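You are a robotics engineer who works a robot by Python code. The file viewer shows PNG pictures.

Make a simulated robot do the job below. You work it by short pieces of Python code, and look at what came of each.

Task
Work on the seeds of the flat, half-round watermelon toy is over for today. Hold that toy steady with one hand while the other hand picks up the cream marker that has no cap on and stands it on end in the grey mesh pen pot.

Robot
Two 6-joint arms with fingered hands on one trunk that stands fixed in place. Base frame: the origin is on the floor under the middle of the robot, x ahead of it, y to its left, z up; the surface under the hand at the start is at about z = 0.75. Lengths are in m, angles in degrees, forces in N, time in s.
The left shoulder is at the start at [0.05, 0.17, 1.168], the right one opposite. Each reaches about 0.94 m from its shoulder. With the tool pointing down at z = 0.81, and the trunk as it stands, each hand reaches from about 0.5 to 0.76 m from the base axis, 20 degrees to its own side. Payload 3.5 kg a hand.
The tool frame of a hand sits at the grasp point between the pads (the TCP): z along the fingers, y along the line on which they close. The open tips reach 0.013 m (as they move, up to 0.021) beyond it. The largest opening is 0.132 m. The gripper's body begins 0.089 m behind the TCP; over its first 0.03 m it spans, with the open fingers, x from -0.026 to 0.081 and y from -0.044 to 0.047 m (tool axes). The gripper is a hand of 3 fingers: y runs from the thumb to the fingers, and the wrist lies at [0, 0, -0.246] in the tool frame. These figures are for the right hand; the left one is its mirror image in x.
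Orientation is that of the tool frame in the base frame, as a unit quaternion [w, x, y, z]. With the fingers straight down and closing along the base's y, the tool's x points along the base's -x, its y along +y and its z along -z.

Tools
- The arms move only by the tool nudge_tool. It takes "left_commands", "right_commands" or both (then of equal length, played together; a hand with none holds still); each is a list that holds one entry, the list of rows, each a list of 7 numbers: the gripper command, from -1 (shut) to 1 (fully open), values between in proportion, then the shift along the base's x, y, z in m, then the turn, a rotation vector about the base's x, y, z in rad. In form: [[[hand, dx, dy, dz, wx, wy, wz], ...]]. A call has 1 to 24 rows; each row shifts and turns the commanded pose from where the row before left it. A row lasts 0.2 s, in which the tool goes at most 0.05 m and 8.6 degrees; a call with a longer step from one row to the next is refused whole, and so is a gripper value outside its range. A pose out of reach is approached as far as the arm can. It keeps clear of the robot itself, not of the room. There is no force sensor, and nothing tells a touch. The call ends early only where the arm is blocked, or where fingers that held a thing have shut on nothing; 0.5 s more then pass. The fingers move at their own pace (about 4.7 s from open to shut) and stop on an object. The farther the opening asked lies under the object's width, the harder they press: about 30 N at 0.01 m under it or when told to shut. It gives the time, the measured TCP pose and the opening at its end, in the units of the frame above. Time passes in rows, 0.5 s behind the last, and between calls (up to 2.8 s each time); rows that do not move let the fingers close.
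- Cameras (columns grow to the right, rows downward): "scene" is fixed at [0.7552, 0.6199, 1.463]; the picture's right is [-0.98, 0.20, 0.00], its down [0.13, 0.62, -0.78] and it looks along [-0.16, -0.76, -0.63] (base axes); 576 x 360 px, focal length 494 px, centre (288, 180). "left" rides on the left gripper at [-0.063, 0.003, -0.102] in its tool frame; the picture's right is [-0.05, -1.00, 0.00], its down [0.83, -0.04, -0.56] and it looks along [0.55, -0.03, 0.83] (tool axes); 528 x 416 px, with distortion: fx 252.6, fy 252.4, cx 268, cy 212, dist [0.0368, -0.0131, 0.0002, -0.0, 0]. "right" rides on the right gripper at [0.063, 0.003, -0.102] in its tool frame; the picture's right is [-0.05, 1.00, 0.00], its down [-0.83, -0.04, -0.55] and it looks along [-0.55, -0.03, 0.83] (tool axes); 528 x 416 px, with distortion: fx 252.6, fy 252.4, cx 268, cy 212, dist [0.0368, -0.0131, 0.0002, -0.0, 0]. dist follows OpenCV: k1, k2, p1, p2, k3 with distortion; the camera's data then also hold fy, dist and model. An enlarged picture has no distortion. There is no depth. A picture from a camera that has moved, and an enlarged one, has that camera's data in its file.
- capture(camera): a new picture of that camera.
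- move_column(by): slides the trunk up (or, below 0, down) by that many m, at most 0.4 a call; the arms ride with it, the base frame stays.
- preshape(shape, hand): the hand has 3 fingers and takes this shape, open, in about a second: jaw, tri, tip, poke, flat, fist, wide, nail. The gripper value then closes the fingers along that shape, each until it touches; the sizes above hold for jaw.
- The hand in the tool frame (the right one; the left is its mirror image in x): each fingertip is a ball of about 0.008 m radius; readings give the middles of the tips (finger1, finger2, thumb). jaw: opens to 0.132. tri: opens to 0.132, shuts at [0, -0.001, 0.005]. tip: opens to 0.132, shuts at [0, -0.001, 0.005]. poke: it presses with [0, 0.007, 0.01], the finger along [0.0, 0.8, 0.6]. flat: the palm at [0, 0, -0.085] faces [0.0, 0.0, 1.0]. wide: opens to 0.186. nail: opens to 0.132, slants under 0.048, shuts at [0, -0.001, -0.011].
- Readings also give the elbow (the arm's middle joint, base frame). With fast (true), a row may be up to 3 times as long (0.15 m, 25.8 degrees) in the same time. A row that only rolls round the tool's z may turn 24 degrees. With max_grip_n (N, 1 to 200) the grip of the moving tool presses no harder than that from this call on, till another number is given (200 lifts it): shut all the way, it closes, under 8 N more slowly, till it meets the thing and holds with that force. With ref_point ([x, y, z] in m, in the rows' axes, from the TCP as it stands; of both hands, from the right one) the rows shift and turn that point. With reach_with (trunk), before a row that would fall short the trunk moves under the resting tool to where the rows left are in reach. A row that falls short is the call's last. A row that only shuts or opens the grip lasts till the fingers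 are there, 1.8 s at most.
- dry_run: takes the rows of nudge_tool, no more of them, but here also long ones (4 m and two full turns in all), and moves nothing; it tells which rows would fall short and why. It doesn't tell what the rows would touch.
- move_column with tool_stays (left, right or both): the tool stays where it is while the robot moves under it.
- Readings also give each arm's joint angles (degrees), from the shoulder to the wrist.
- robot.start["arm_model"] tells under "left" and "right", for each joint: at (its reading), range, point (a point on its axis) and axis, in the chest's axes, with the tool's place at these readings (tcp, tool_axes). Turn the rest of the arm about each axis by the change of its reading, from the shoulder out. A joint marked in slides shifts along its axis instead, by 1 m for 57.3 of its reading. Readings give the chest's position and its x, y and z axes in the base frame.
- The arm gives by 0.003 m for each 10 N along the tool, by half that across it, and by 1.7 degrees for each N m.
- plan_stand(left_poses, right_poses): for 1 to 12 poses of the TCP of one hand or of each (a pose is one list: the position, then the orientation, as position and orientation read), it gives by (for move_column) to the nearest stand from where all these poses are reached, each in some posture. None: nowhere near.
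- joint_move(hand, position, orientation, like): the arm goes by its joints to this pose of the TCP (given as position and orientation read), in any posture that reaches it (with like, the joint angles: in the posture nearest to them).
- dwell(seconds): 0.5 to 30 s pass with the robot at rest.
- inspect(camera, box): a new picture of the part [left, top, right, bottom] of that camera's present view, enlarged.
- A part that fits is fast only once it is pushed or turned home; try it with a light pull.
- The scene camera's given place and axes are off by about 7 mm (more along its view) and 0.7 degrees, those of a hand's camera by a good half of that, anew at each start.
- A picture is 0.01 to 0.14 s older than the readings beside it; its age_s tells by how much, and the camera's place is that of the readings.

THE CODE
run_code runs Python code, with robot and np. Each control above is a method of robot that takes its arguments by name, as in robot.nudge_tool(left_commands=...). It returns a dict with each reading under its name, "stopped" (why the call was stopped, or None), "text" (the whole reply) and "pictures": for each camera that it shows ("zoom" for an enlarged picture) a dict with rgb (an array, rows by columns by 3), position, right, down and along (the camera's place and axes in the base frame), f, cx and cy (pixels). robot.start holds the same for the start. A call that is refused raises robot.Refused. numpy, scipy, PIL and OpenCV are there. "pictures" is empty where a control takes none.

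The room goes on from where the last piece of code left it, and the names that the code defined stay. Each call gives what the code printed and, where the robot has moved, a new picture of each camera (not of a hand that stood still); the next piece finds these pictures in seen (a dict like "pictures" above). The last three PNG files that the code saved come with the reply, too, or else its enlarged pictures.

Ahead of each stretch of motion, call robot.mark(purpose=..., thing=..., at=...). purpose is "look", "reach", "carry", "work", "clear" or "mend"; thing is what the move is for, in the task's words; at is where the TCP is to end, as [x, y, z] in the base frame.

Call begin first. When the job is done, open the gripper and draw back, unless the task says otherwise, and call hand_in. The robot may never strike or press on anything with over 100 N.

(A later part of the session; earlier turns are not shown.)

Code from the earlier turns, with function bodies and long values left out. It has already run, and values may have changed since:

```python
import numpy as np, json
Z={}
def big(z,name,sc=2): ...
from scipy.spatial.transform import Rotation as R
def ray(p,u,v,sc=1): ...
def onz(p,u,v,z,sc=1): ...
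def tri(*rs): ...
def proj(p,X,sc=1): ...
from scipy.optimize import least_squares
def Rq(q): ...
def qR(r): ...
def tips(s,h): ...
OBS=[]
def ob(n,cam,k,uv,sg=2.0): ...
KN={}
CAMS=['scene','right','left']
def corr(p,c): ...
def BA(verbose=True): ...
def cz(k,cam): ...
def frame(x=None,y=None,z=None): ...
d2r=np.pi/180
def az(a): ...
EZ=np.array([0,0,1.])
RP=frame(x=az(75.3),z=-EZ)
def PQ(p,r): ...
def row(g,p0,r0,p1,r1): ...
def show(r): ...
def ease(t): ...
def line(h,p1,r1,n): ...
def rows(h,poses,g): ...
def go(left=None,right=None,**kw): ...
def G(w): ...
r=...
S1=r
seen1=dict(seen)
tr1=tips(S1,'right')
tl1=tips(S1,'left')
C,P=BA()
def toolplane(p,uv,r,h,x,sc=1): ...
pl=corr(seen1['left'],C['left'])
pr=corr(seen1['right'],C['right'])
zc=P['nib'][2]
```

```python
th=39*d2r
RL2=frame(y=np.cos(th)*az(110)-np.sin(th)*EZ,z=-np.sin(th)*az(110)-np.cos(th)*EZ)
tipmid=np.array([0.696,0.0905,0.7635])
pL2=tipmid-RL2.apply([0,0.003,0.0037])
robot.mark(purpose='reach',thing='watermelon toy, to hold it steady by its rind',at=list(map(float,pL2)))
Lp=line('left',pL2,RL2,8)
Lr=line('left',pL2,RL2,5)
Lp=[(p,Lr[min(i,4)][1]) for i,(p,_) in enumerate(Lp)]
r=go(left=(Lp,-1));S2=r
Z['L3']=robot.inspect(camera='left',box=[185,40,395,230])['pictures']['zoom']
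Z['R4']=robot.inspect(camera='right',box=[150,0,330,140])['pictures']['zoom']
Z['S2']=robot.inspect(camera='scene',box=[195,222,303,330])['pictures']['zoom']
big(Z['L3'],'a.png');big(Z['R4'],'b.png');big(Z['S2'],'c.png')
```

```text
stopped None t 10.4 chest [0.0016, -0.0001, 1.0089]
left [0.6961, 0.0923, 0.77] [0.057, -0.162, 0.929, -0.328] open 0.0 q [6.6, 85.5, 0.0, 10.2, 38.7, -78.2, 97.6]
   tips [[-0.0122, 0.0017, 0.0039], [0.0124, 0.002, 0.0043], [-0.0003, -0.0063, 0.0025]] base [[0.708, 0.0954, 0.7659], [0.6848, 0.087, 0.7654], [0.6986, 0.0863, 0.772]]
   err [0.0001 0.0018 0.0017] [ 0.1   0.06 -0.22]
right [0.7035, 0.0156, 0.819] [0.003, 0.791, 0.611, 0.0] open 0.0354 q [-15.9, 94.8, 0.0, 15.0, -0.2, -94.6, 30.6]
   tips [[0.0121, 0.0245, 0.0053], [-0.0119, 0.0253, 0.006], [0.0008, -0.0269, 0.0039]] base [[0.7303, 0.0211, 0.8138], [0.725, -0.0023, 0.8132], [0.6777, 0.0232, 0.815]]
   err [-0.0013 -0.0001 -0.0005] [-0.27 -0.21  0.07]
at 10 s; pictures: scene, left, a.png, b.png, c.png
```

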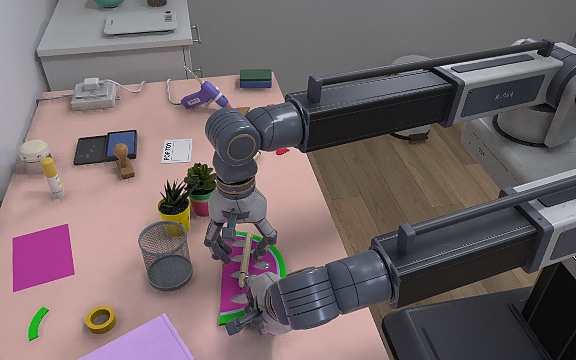

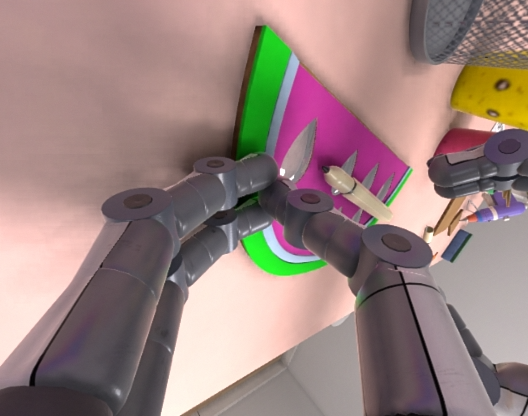

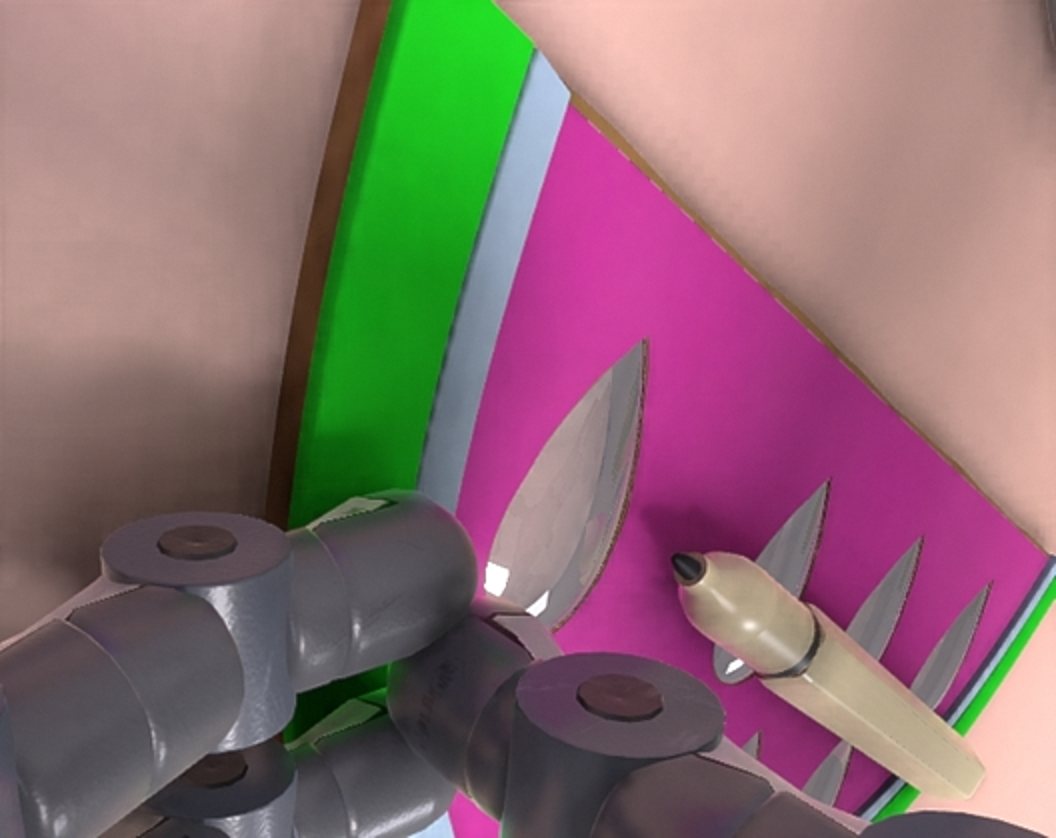

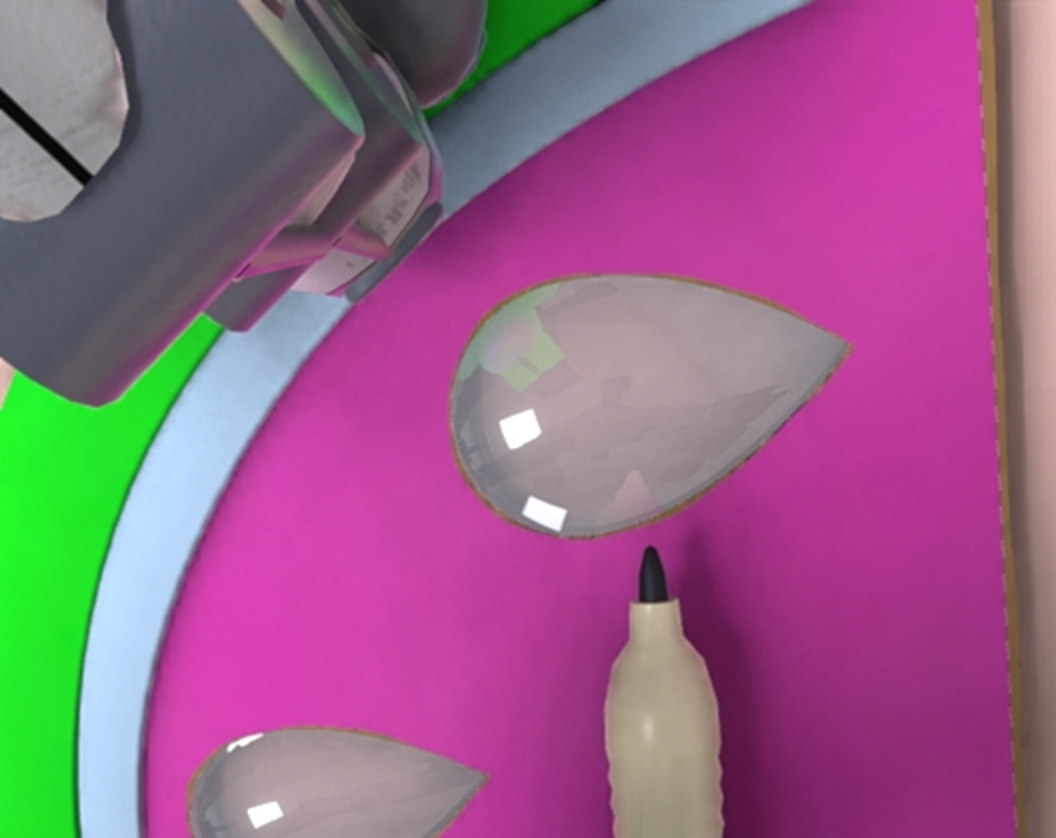

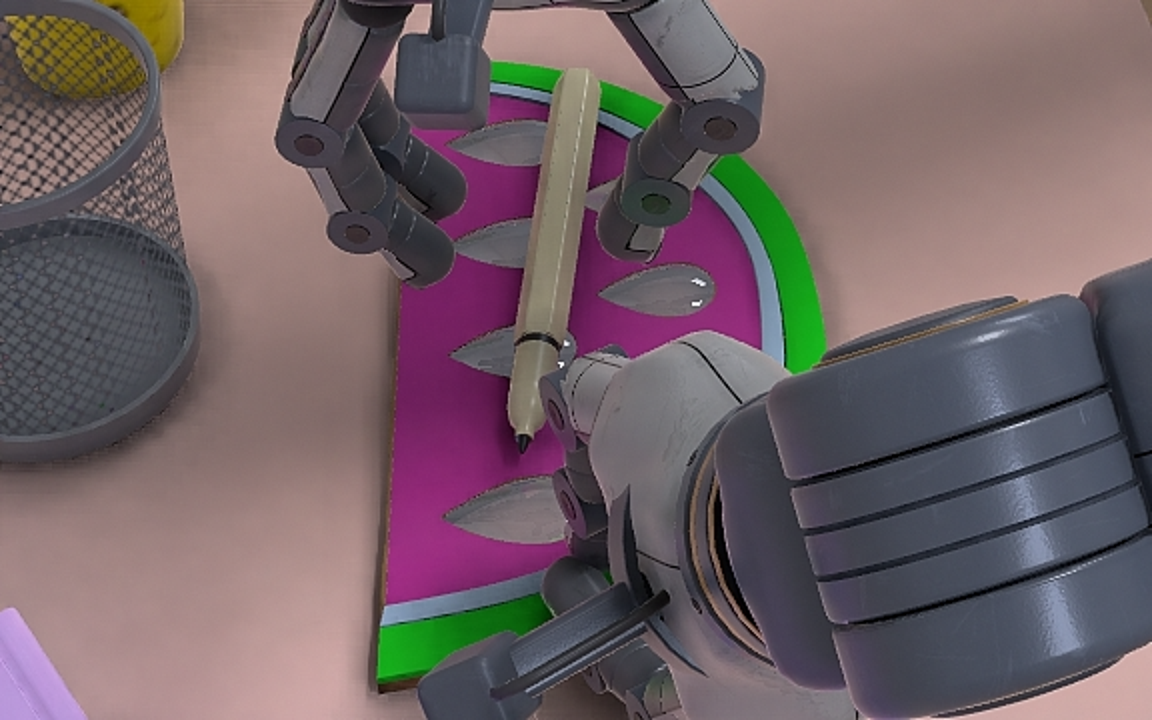

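```python
seen2=dict(seen)
ob('s4','left','L3',(647,338),5);ob('s3','left','L3',(830,479),4);ob('s2','left','L3',(923,535),4);ob('s1','left','L3',(992,580),4);ob('nib','left','L3',(675,560),5);ob('s5','left','L3',(759,731),4)
STOP={}
for k in Z:
    if k in 'ceknmps': STOP[id(Z[k])]='r0'
for k in ('R1','R2','R3','R4'): STOP[id(Z[k])]='r1'
for k in ('L1','L2'): STOP[id(Z[k])]='l1'
STOP[id(Z['L3'])]='l2'
KS={'l1':'l0','l2':'l0','l3':'l0','r1':'r0','r2':'r0','r3':'r0','ra1':'r1','ra2':'r1','ra3':'r1','la1':'l1','lb1':'l2'}
KN['lb1']=tips(S2,'left')[0]
ob('lb1','left','L3',(396,571),10);ob('la1','left','L1',(474,686),10);ob('lb1','scene','S2',(570,585),4)
ob('ra1','scene','S2',(427,258),3);ob('ra2','scene','S2',(440,192),3);ob('ra3','scene','S2',(625,232),3)
def BA2():
    names=sorted({o[0] for o in OBS if o[0] not in KN and sum(1 for q in OBS if q[0]==o[0])>1})
    X0=[P[n] if n in P else tri(*[ray(o[2],*o[3],2) for o in OBS if o[0]==n])[0] for n in names]
    st=sorted(set(STOP.values())|set(KS.values()));ns=len(st)
    sig=np.array([[.005,.005,.008,.008,.008,.008],[.003,.003,.004,.005,.005,.005],[.003,.003,.004,.005,.005,.005]])
    ss=np.array([.0008,.0012,.001,.002,.002,.002]);b=18+6*ns
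    def f(x,det=False):
        C=x[:18].reshape(3,6);N=x[18:b].reshape(ns,6);P=dict(zip(names,x[b:].reshape(-1,3)))
        P.update({k:v+N[st.index(KS[k]),:3] for k,v in KN.items()})
        r=list((C/sig).ravel())+list((N/ss).ravel());D=[];cache={}
        for n,cam,p,uv,sg in OBS:
            if n not in P: continue
            if id(p) not in cache:
                q=corr(p,C[CAMS.index(cam)])
                if id(p) in STOP:
                    nn=N[st.index(STOP[id(p)])];M=R.from_rotvec(nn[3:]).as_matrix();q['position']=q['position']+nn[:3]
                    for a in ('right','down','along'): q[a]=M@q[a]
                cache[id(p)]=q
            e=proj(cache[id(p)],P[n],2)[0]-uv
            r+=list(e/sg);D.append((n,cam,e.round(1)))
        for grp,off in ((['p1','p2','p3','p4','c1','c2','c3','c4'],[0]*4+[.001]*4),(['s1','s2','s3','s4','s5','s6'],0)):
            zz=np.array([P[n][2] for n in grp])-off; r+=list((zz-zz.mean())/0.0004)
        return (C,P,D,N) if det else np.array(r)
    o=least_squares(f,np.r_[np.zeros(b),np.ravel(X0)],x_scale=0.001,max_nfev=12)
    C,P_,D,N=f(o.x,True);sd=np.sqrt(np.diag(np.linalg.inv(o.jac.T@o.jac)))
    print('cost',o.cost);print(C);print(st);print(N)
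    for i,n in enumerate(names): print(n,P_[n],sd[b+3*i:b+3+3*i])
    print([(n,c,list(map(float,e))) for n,c,e in D if abs(e).max()>3])
    return dict(zip(CAMS,C)),P_,dict(zip(st,N))
C,P,N=BA2()
def cz(k,cam):
    q=corr(Z[k],C[cam])
    if id(Z[k]) in STOP and STOP[id(Z[k])] in N:
        nn=N[STOP[id(Z[k])]];M=R.from_rotvec(nn[3:]).as_matrix();q['position']=q['position']+nn[:3]
        for a in ('right','down','along'): q[a]=M@q[a]
    return q
butt=tri(ray(cz('e','right'),127,320,2),ray(cz('R2','right'),542,762,2))[0];ring=tri(ray(cz('d','scene'),521,522,2),ray(cz('e','right'),745,440,2),ray(cz('R1','right'),555,742,2))[0]
print('butt',butt,'ring',ring,np.degrees(np.arctan2(*(P['nib']-butt)[1::-1])),np.linalg.norm(ring-butt),np.linalg.norm(P['nib']-butt))
print('rim',*tri(ray(cz('b','scene'),529,208,2),ray(cz('c','right'),586,591,2)))
print('base',*tri(ray(cz('b','scene'),590,498,2),ray(cz('c','right'),447,298,2)))
print('thumb pip',Rq(S2['left_orientation']).apply([[-0.012,-0.038,-0.043],[0.012,-0.038,-0.043],[-0.026,-0.044,-0.089],[0.026,-0.044,-0.089]])+S2['left_position'])
print('cam box',RP.apply([[0.081,-0.012,-0.089],[0.081,0.018,-0.089],[0.081,-0.012,-0.119]])+[ring[0],ring[1],0.771])
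```

```text
cost 15.788159726074658
[[ 0.0041 -0.0028  0.0076  0.0055  0.005  -0.002 ]
 [-0.0002  0.0046 -0.0018  0.004  -0.0009 -0.0021]
 [ 0.0025  0.0022  0.005   0.0012  0.0033  0.0008]]
['l0', 'l1', 'l2', 'r0', 'r1']
[[-0.0001 -0.0001  0.0002  0.     -0.      0.    ]
 [ 0.0004 -0.0002 -0.0006  0.0003 -0.0003  0.0004]
 [-0.0007 -0.      0.0004 -0.0008  0.0002 -0.0001]
 [-0.0003  0.0009  0.0003  0.0005  0.0018  0.0008]
 [ 0.0008 -0.0004 -0.0003 -0.0009  0.001  -0.0006]]
c1 [ 0.7692 -0.4647  0.7533] [0.0013 0.0018 0.0014]
c2 [ 0.7796 -0.3656  0.7532] [0.0011 0.0015 0.0014]
c3 [ 0.8491 -0.3729  0.7532] [0.0011 0.0016 0.0014]
c4 [ 0.8386 -0.4719  0.7532] [0.0013 0.0018 0.0014]
cm [ 0.7262 -0.1093  0.7589] [0.0007 0.001  0.001 ]
cp [0.7574 0.1071 0.7576] [0.001  0.0031 0.0039]
heart [ 0.5379 -0.3644  0.7547] [0.0011 0.0015 0.0013]
leaf [ 0.586  -0.4247  0.7544] [0.0012 0.0017 0.0014]
nib [0.7131 0.0517 0.7664] [0.0006 0.0009 0.001 ]
p1 [ 1.0381 -0.2019  0.7522] [0.0013 0.0015 0.0014]
p2 [ 1.0079 -0.0576  0.7523] [0.0012 0.0013 0.0014]
p3 [ 1.1104 -0.036   0.7523] [0.0014 0.0015 0.0014]
p4 [ 1.1407 -0.1802  0.7522] [0.0015 0.0017 0.0014]
s1 [ 0.7198 -0.0733  0.7574] [0.0007 0.001  0.001 ]
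s2 [ 0.7243 -0.0334  0.7573] [0.0007 0.001  0.001 ]
s3 [0.7282 0.0067 0.7573] [0.0006 0.0009 0.001 ]
s4 [0.7364 0.0613 0.7575] [0.0006 0.0009 0.001 ]
s5 [ 0.6849 -0.0072  0.7573] [0.0006 0.0009 0.001 ]
s6 [0.688  0.0336 0.7573] [0.0006 0.0009 0.001 ]
star1 [ 0.5338 -0.4924  0.7551] [0.0014 0.0021 0.0019]
star2 [ 0.5751 -0.4918  0.7544] [0.0014 0.0021 0.0018]
[('l1', 'scene', [-7.5, 0.8]), ('l2', 'scene', [3.5, -2.5]), ('l3', 'scene', [0.8, 7.5]), ('r1', 'scene', [3.7, 1.9]), ('r2', 'scene', [4.6, -1.4]), ('ra1', 'right', [-7.1, 4.7]), ('ra2', 'right', [2.2, 7.7]), ('ra3', 'right', [10.5, 3.1]), ('ra1', 'left', [-12.0, 2.9]), ('lb1', 'left', [9.6, -1.4]), ('la1', 'left', [-4.3, 4.5]), ('ra3', 'scene', [3.6, -2.4])]
butt [ 0.6783 -0.0843  0.7657] ring [0.7044 0.0177 0.7672] 75.63932043932202 0.10530756816027988 0.1403821357545858
rim [ 0.8348 -0.0228  0.8481] [0.0003254082332066105, 0.00032540823320669035]
base [ 0.835  -0.0226  0.7604] [0.0005663592971439347, 0.0005663592971436857]
thumb pip [[0.7083 0.0939 0.8273]
 [0.6857 0.0858 0.8273]
 [0.7133 0.1215 0.8669]
 [0.6643 0.1039 0.8669]]
cam box [[0.7133 0.0991 0.86  ]
 [0.7423 0.0915 0.86  ]
 [0.7133 0.0991 0.89  ]]
at 10 s; pictures: none, as the robot has not moved
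```

```python
pL3=pL2-0.002*EZ
robot.mark(purpose='work',thing='watermelon toy: press on its rind to hold it steady',at=list(map(float,pL3)))
r=go(left=(line('left',pL3,RL2,2),-1))
m=az(75.5);RP=frame(x=m,z=-EZ)
pP=np.array([0.7053,0.0178,0.7708])+0.0033*m
robot.mark(purpose='reach',thing='cream marker with no cap',at=list(map(float,pP)))
r=go(right=(line('right',pP,RP,8),G(0.026)));S3=r
Z['L4']=robot.inspect(camera='left',box=[290,110,430,230])['pictures']['zoom']
Z['R5']=robot.inspect(camera='right',box=[175,100,355,260])['pictures']['zoom']
Z['S3']=robot.inspect(camera='scene',box=[200,240,296,304])['pictures']['zoom']
big(Z['L4'],'a.png');big(Z['R5'],'b.png');big(Z['S3'],'c.png')
```

```text
stopped None t 10.8 chest [0.0013, -0.0001, 1.0089]
left [0.6961, 0.0929, 0.7697] [0.057, -0.162, 0.929, -0.328] open 0.0 q [6.6, 85.4, 0.0, 10.2, 38.7, -78.2, 97.5]
   tips [[-0.012, 0.0012, 0.0039], [0.012, 0.0005, 0.0038], [-0.0003, -0.0063, 0.0025]] base [[0.7079, 0.0955, 0.7659], [0.6855, 0.087, 0.7664], [0.6986, 0.0869, 0.7717]]
   err [0.0001 0.0024 0.0034] [ 0.1   0.06 -0.22]
right [0.7034, 0.0155, 0.8189] [0.003, 0.791, 0.611, 0.0] open 0.0354 q [-15.9, 94.8, 0.0, 15.0, -0.2, -94.6, 30.6]
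   tips [[0.0121, 0.0245, 0.0053], [-0.0119, 0.0253, 0.006], [0.0008, -0.0269, 0.0039]] base [[0.7302, 0.021, 0.8137], [0.7249, -0.0024, 0.8131], [0.6776, 0.0231, 0.8149]]
   err [-0.0014 -0.0002 -0.0006] [-0.27 -0.21  0.07]
stopped None t 12.9 chest [0.0013, -0.0001, 1.0089]
left [0.6961, 0.093, 0.7696] [0.057, -0.162, 0.929, -0.328] open 0.0 q [6.6, 85.5, 0.0, 10.2, 38.7, -78.2, 97.5]
   tips [[-0.012, 0.0012, 0.0039], [0.012, 0.0005, 0.0038], [0.0, -0.0071, 0.0032]] base [[0.7079, 0.0956, 0.7658], [0.6855, 0.0871, 0.7663], [0.6987, 0.0859, 0.7716]]
   err [0.0001 0.0025 0.0033] [ 0.1   0.06 -0.22]
right [0.7062, 0.0213, 0.7704] [0.003, 0.791, 0.611, -0.001] open 0.0277 q [-16.4, 90.7, 0.0, 15.0, -0.2, -90.6, 31.0]
   tips [[0.012, 0.0206, 0.0058], [-0.012, 0.0207, 0.005], [0.0001, -0.022, 0.0044]] base [[0.7292, 0.0277, 0.7646], [0.7232, 0.0044, 0.7655], [0.6849, 0.0269, 0.7659]]
   err [ 0.0001  0.0003 -0.0004] [-0.34 -0.12 -0.13]
at 13 s; pictures: scene, right, a.png, b.png, c.png
```

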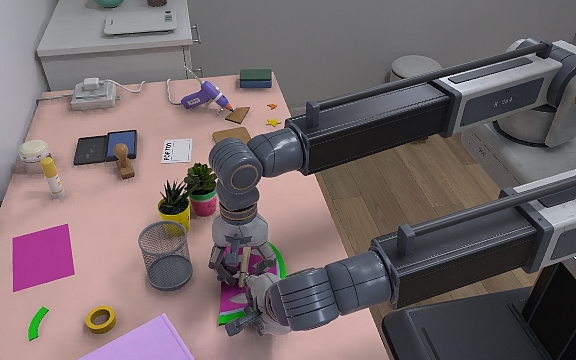

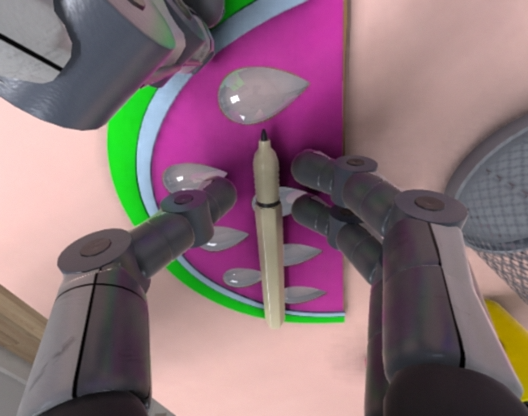

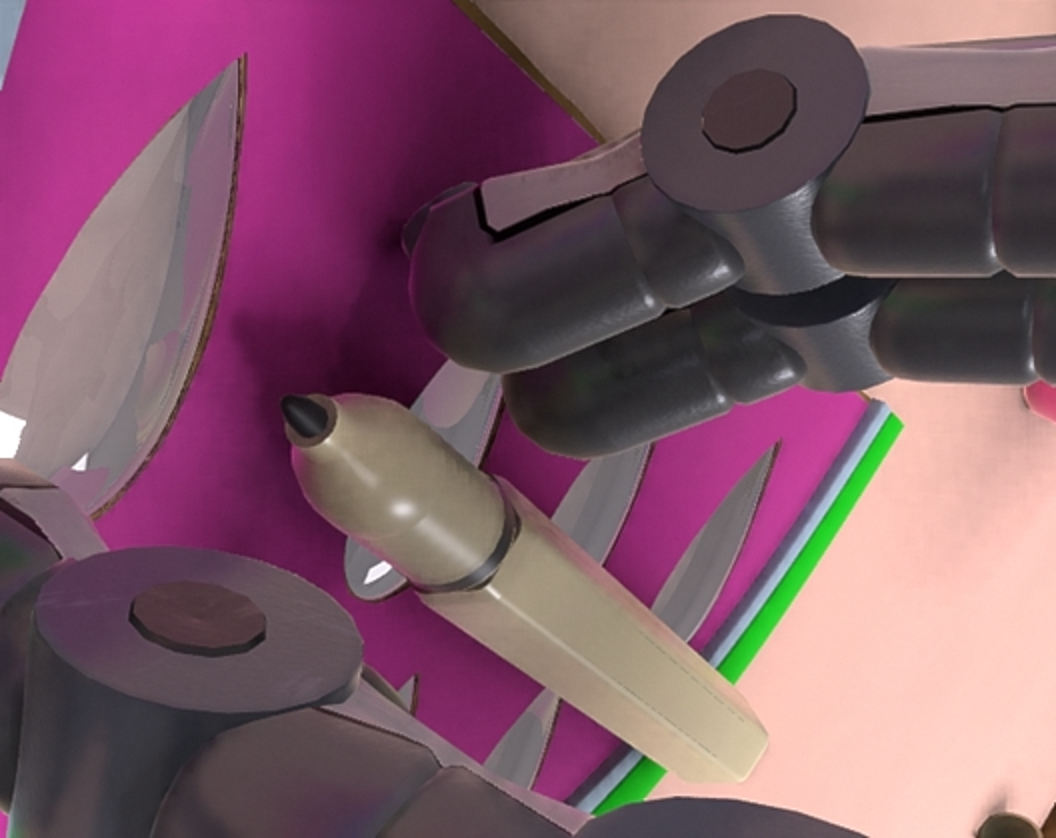

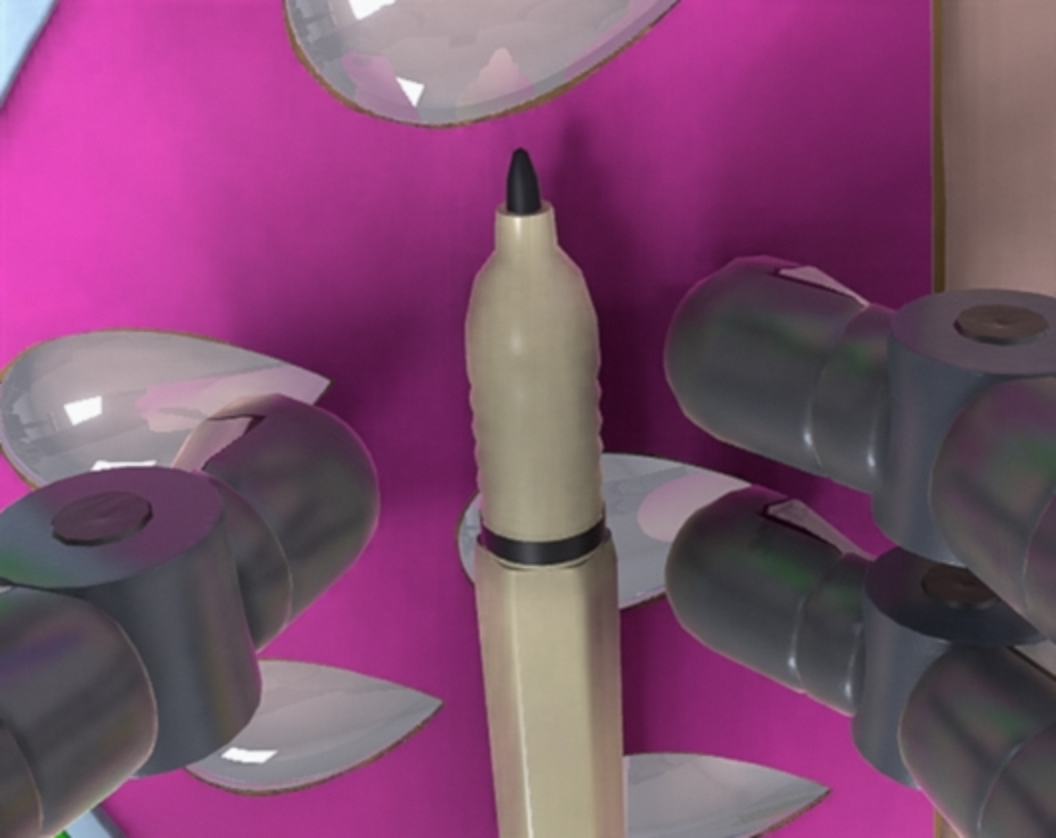

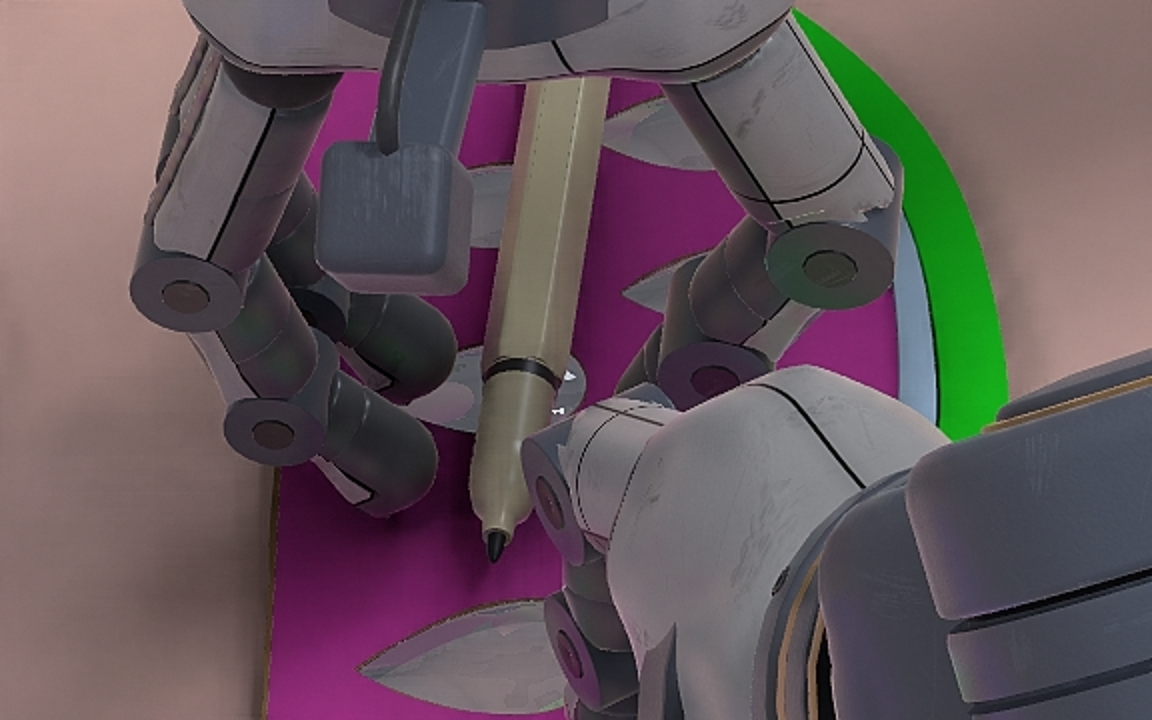

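```python
f1=tri(ray(cz('L4','left'),502,283,2),ray(cz('R5','right'),765,358,2),ray(cz('S3','scene'),388,457,2))
f2=tri(ray(cz('L4','left'),582,381,2),ray(cz('R5','right'),755,578,2),ray(cz('S3','scene'),409,345,2))
nb=tri(ray(cz('L4','left'),288,403,2),ray(cz('R5','right'),521,149,2),ray(cz('S3','scene'),495,562,2))
rg=tri(ray(cz('L4','left'),455,527,2),ray(cz('R5','right'),544,527,2),ray(cz('S3','scene'),520,387,2))
s4=tri(ray(cz('L4','left'),245,53,2),ray(cz('S3','scene'),355,669,2))
Rt=Rq(S3['right_orientation'])
for n,t in (('f1',f1),('f2',f2),('nib',nb),('ring',rg),('s4',s4)): print(n,t[0],np.round(t[1],4),Rt.inv().apply(t[0]-S3['right_position']))
```

```text
f1 [0.7277 0.0266 0.7664] [0.0006 0.0003 0.0005] [0.0105 0.0194 0.0041]
f2 [0.7216 0.0038 0.7661] [0.0005 0.0004 0.0006] [-0.013   0.0193  0.0044]
nib [0.7135 0.0506 0.7663] [0.0012 0.001  0.0005] [ 0.0302 -0.0004  0.0039]
ring [0.7048 0.0162 0.7666] [0.0014 0.0015 0.0007] [-0.0052 -0.0001  0.0038]
s4 [0.7373 0.062  0.7594] [0.0003 0.0003] [0.0473 0.0197 0.0108]
at 13 s; pictures: none, as the robot has not moved
```

```python
pP2=pP+0.0015*az(-14.5)
robot.mark(purpose='reach',thing='cream marker with no cap: close on it',at=list(map(float,pP2)))
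r=go(right=([(pP2,RP)]*3,[G(0.026),-1,-1]),max_grip_n=12);S4=r
Z['L5']=robot.inspect(camera='left',box=[290,110,430,230])['pictures']['zoom']
Z['R6']=robot.inspect(camera='right',box=[175,100,355,260])['pictures']['zoom']
big(Z['L5'],'a.png');big(Z['R6'],'b.png')
```

```text
stopped None t 14.6 chest [0.0013, -0.0001, 1.0089]
left [0.6961, 0.093, 0.7696] [0.057, -0.162, 0.929, -0.328] open 0.0 q [6.6, 85.5, 0.0, 10.2, 38.7, -78.2, 97.5]
   tips [[-0.012, 0.0012, 0.0039], [0.012, 0.0005, 0.0038], [-0.0005, -0.0066, 0.002]] base [[0.7079, 0.0956, 0.7658], [0.6855, 0.0871, 0.7663], [0.6987, 0.0872, 0.7722]]
   err [0.0001 0.0025 0.0033] [ 0.1   0.06 -0.22]
right [0.7061, 0.0202, 0.7705] [0.003, 0.791, 0.611, -0.001] open 0.0091 q [-16.3, 90.7, 0.0, 15.0, -0.3, -90.6, 31.0]
   tips [[0.0116, 0.0098, 0.0052], [-0.0124, 0.0117, 0.0046], [-0.0002, -0.0125, 0.0032]] base [[0.7185, 0.0289, 0.7653], [0.7143, 0.0052, 0.766], [0.694, 0.0231, 0.7673]]
   err [-0.0015 -0.0004 -0.0003] [-0.34 -0.12 -0.13]
at 15 s; pictures: scene, right, a.png, b.png
```

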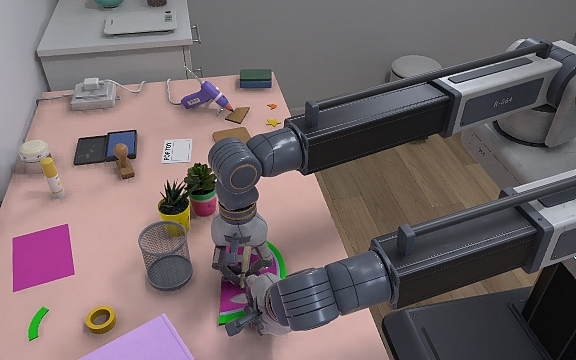

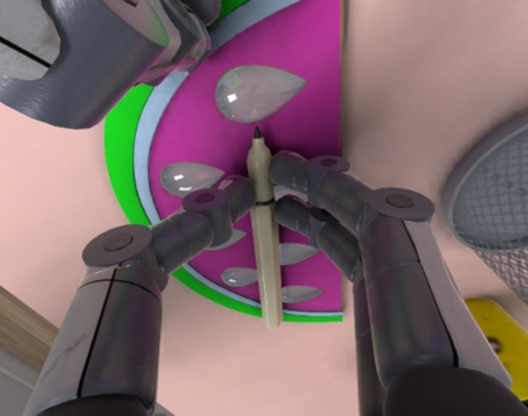

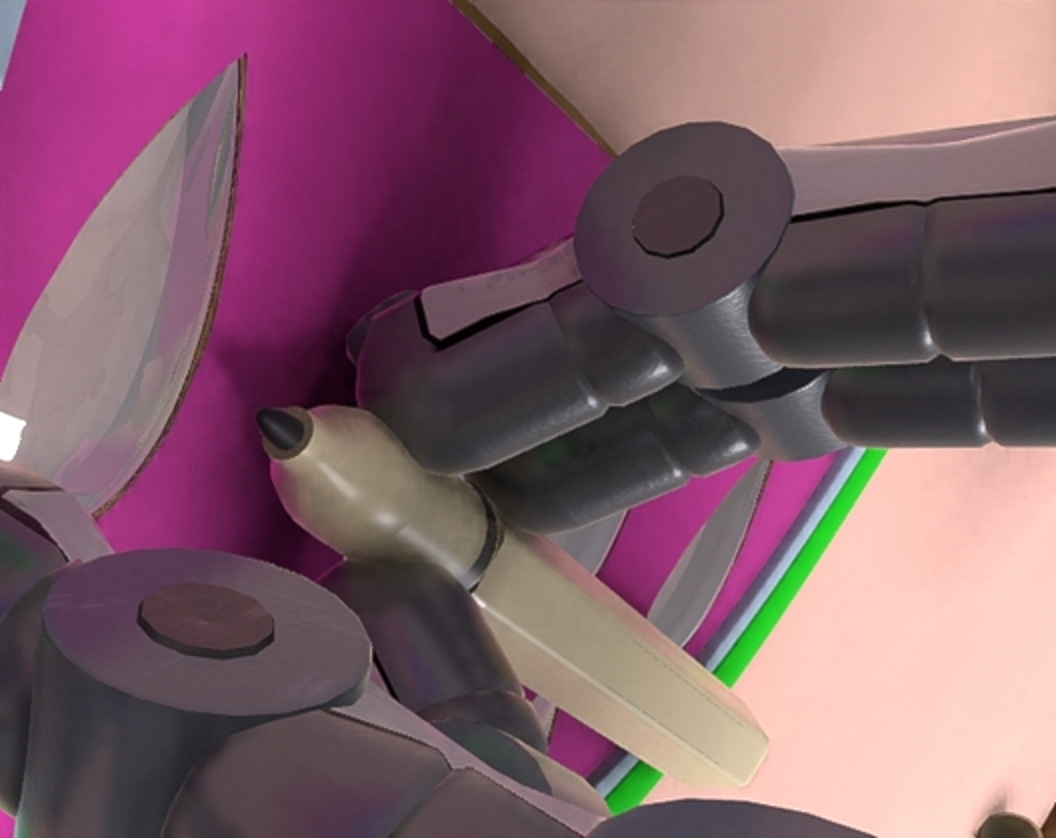

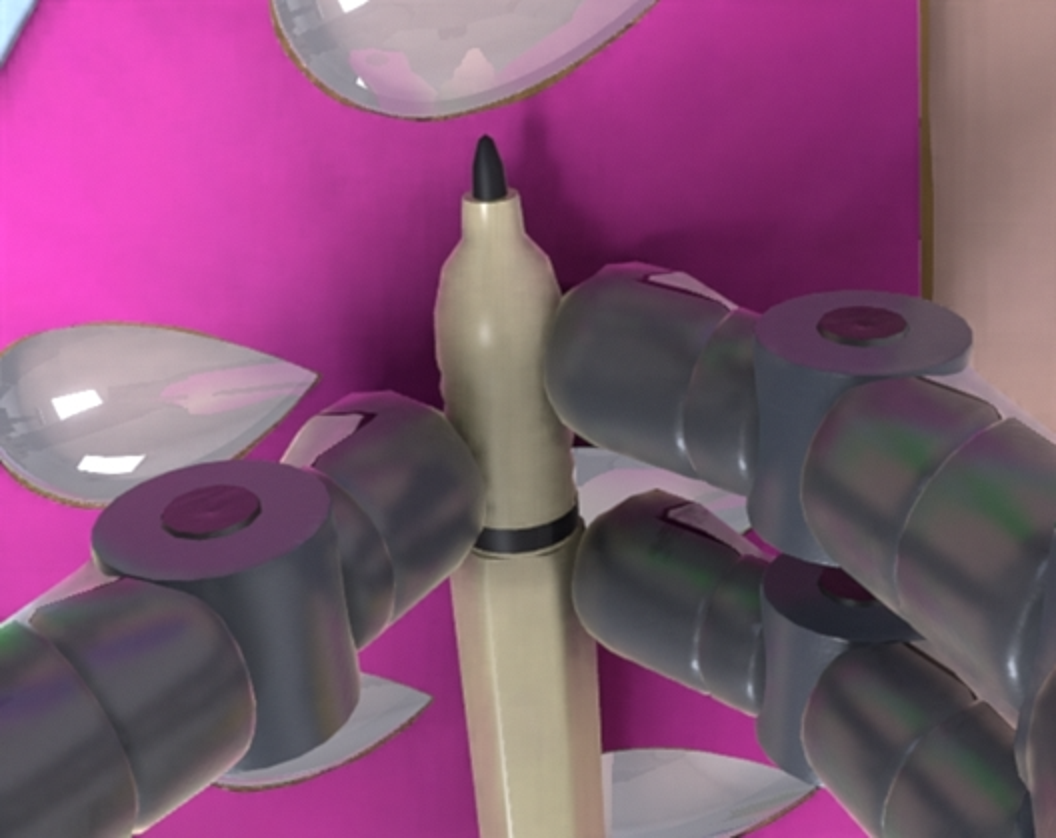

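```python
robot.mark(purpose='carry',thing='cream marker with no cap, to the grey mesh pen pot',at=[0.862,-0.013,0.866])
r=go(right=(line('right',pP2+0.045*EZ,RP,7),-1));S5=r
Z['L6']=robot.inspect(camera='left',box=[360,120,510,260])['pictures']['zoom']
Z['R7']=robot.inspect(camera='right',box=[175,110,355,340])['pictures']['zoom']
Z['S4']=robot.inspect(camera='scene',box=[190,205,300,295])['pictures']['zoom']
big(Z['L6'],'a.png');big(Z['R7'],'b.png');big(Z['S4'],'c.png')
```

```text
stopped None t 16.3 chest [0.0014, -0.0001, 1.0089]
left [0.6962, 0.093, 0.7696] [0.057, -0.162, 0.929, -0.328] open 0.0 q [6.6, 85.5, 0.0, 10.2, 38.7, -78.2, 97.5]
   tips [[-0.012, 0.0012, 0.0039], [0.012, 0.0005, 0.0038], [-0.0005, -0.0066, 0.002]] base [[0.708, 0.0956, 0.7658], [0.6856, 0.0871, 0.7663], [0.6988, 0.0872, 0.7722]]
   err [0.0002 0.0025 0.0033] [ 0.1   0.06 -0.22]
right [0.7062, 0.0216, 0.815] [0.003, 0.791, 0.611, 0.0] open 0.0084 q [-16.3, 94.5, 0.0, 15.2, -0.2, -94.3, 31.0]
   tips [[0.0116, 0.0098, 0.0052], [-0.0119, 0.0109, 0.0048], [-0.0002, -0.0125, 0.0032]] base [[0.7186, 0.0303, 0.8098], [0.7138, 0.0073, 0.8103], [0.6941, 0.0245, 0.8117]]
   err [-0.0014  0.001  -0.0008] [-0.27 -0.21 -0.13]
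at 16 s; pictures: scene, right, a.png, b.png, c.png
```

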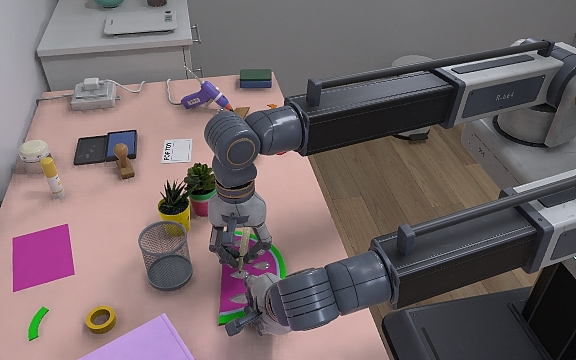

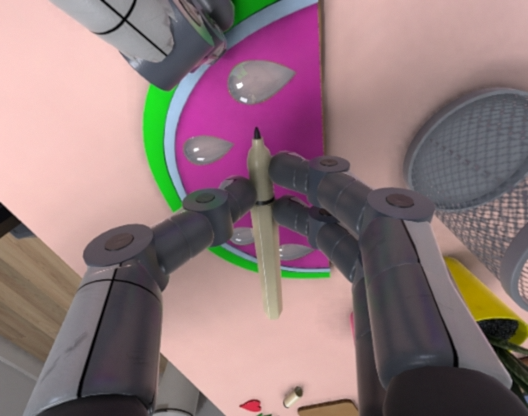

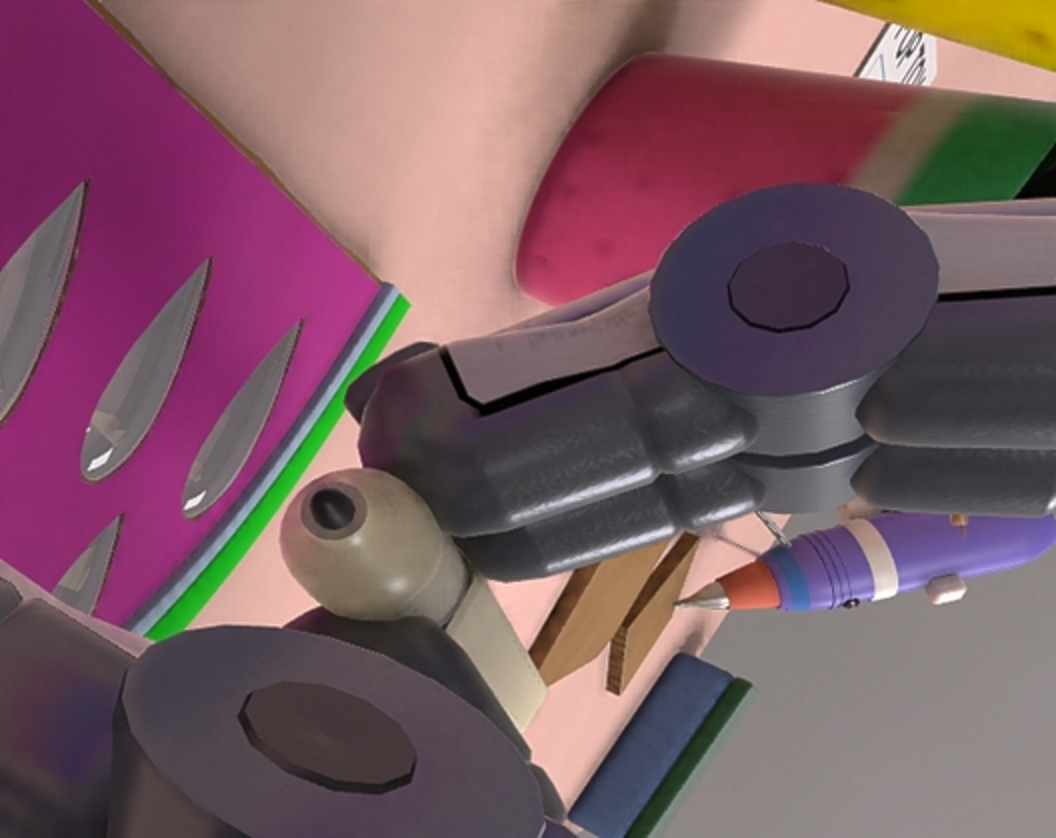

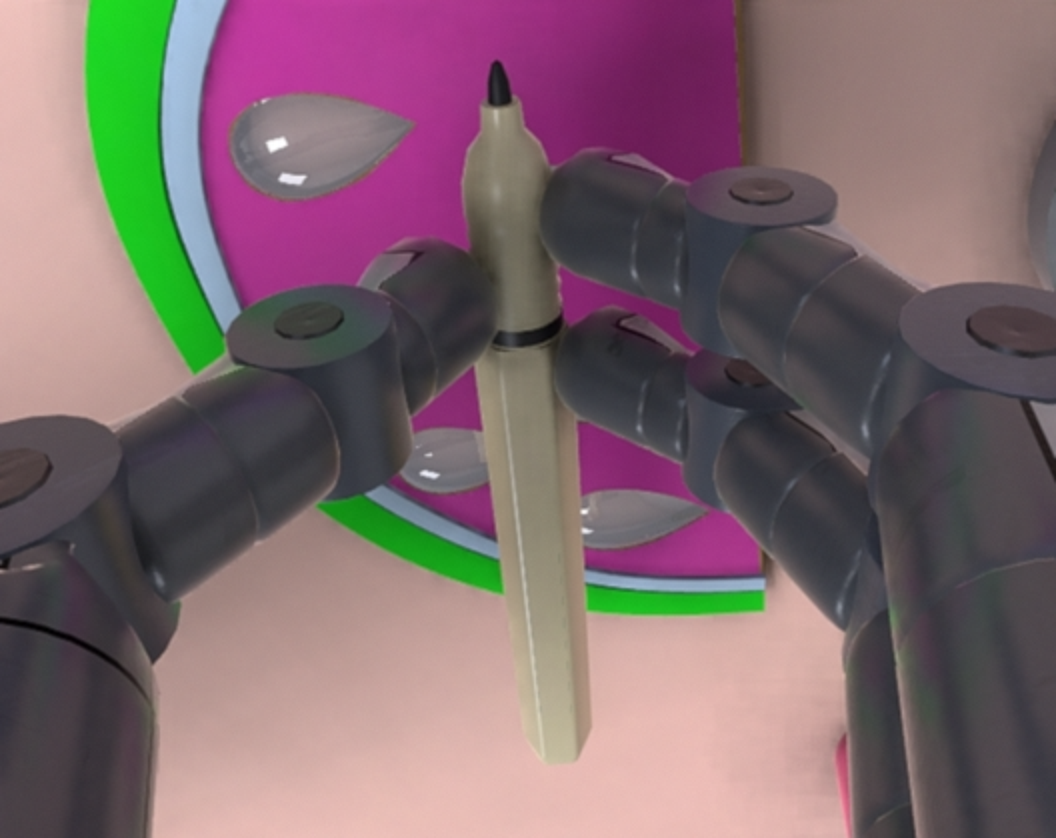

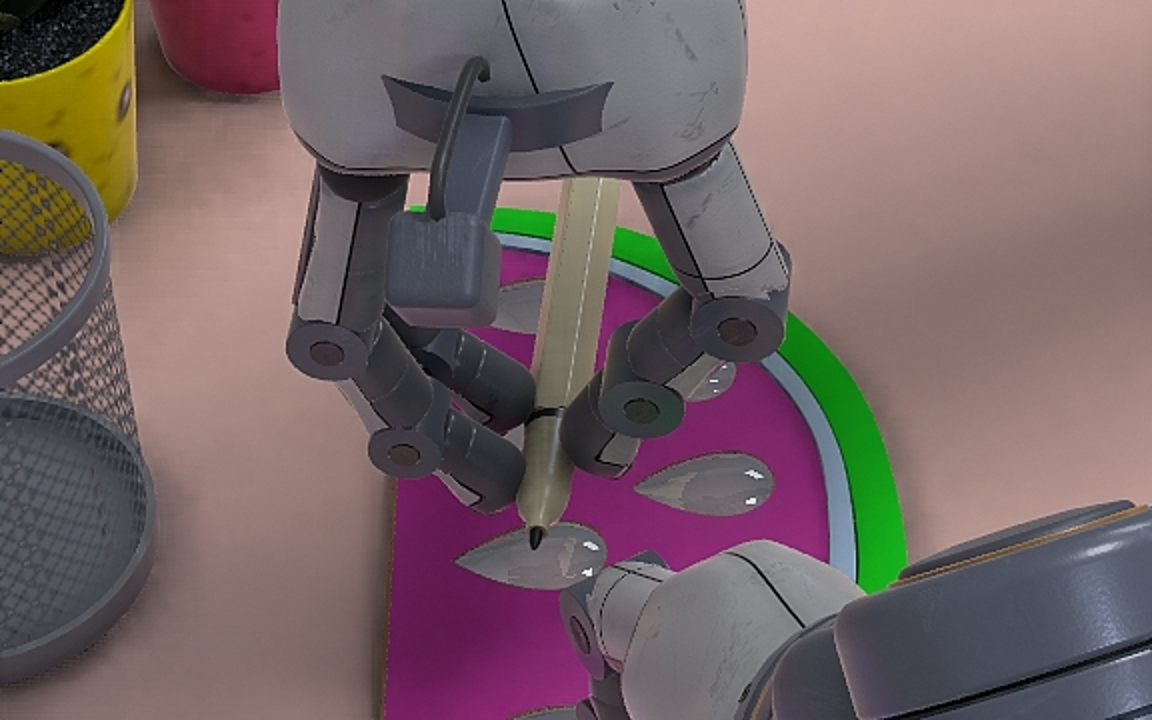

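```python
rr=robot.inspect(camera='right',box=[175,110,355,340]);Z['R8']=rr['pictures']['zoom'];print(rr['text'][:200])
Rt=Rq(S5['right_orientation']);T=lambda X:Rt.inv().apply(X-S5['right_position'])
nb=tri(ray(cz('L6','left'),322,502,2),ray(cz('R7','right'),496,61,2),ray(cz('S4','scene'),535,550,2))
bt=tri(ray(cz('L6','left'),512,694,2),ray(cz('R7','right'),559,744,2))
f1=tri(ray(cz('L6','left'),462,445,2),ray(cz('R7','right'),607,212,2),ray(cz('S4','scene'),490,468,2))
for n,t in (('nib',nb),('butt',bt),('f1',f1)): print(n,t[0],np.round(t[1],4),T(t[0]))
o,d=ray(cz('R7','right'),559,744,2)
ts=np.linspace(.15,.3,1501);X=o+ts[:,None]*d;i=np.argmin(abs(np.linalg.norm(X-nb[0],axis=1)-0.1404));print('butt by length',T(X[i]))
def circ(k,cam,pts,z):
    A=np.array([onz(cz(k,cam),*uv,z,2) for uv in pts]);o=least_squares(lambda x:np.hypot(A[:,0]-x[0],A[:,1]-x[1])-x[2],[.83,0,.04]);return o.x,np.abs(o.fun).max()
print('rim top',circ('b','scene',[(327,240),(400,126),(565,69),(690,110),(730,182),(640,309),(495,347),(370,312)],0.848))
print('rim top',circ('c','right',[(368,620),(460,488),(630,438),(760,478),(802,555),(710,695),(545,745),(410,705)],0.848))
Z['L7']=robot.inspect(camera='left',box=[390,0,528,110])['pictures']['zoom']
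Z['R9']=robot.inspect(camera='right',box=[390,70,528,310])['pictures']['zoom']
big(Z['R8'],'a.png');big(Z['L7'],'b.png');big(Z['R9'],'c.png')
```

```text
1.83 times; it has an f, cx and cy of its own
nib [0.7128 0.0521 0.8103] [0.0009 0.0008 0.0001] [ 0.0312 -0.0013  0.0046]
butt [ 0.6811 -0.0795  0.8068] [0.0013 0.0013] [-0.1041  0.0012  0.0086]
f1 [0.7195 0.0298 0.8116] [0.0004 0.0007 0.001 ] [0.0113 0.0107 0.0034]
butt by length [-0.109  -0.0002  0.0116]
rim top (array([ 0.8347, -0.0241,  0.0393]), np.float64(0.0007469695847718352))
rim top (array([ 0.8364, -0.0229,  0.0395]), np.float64(0.0003280770106165662))
at 16 s; pictures: a.png, b.png, c.png
```

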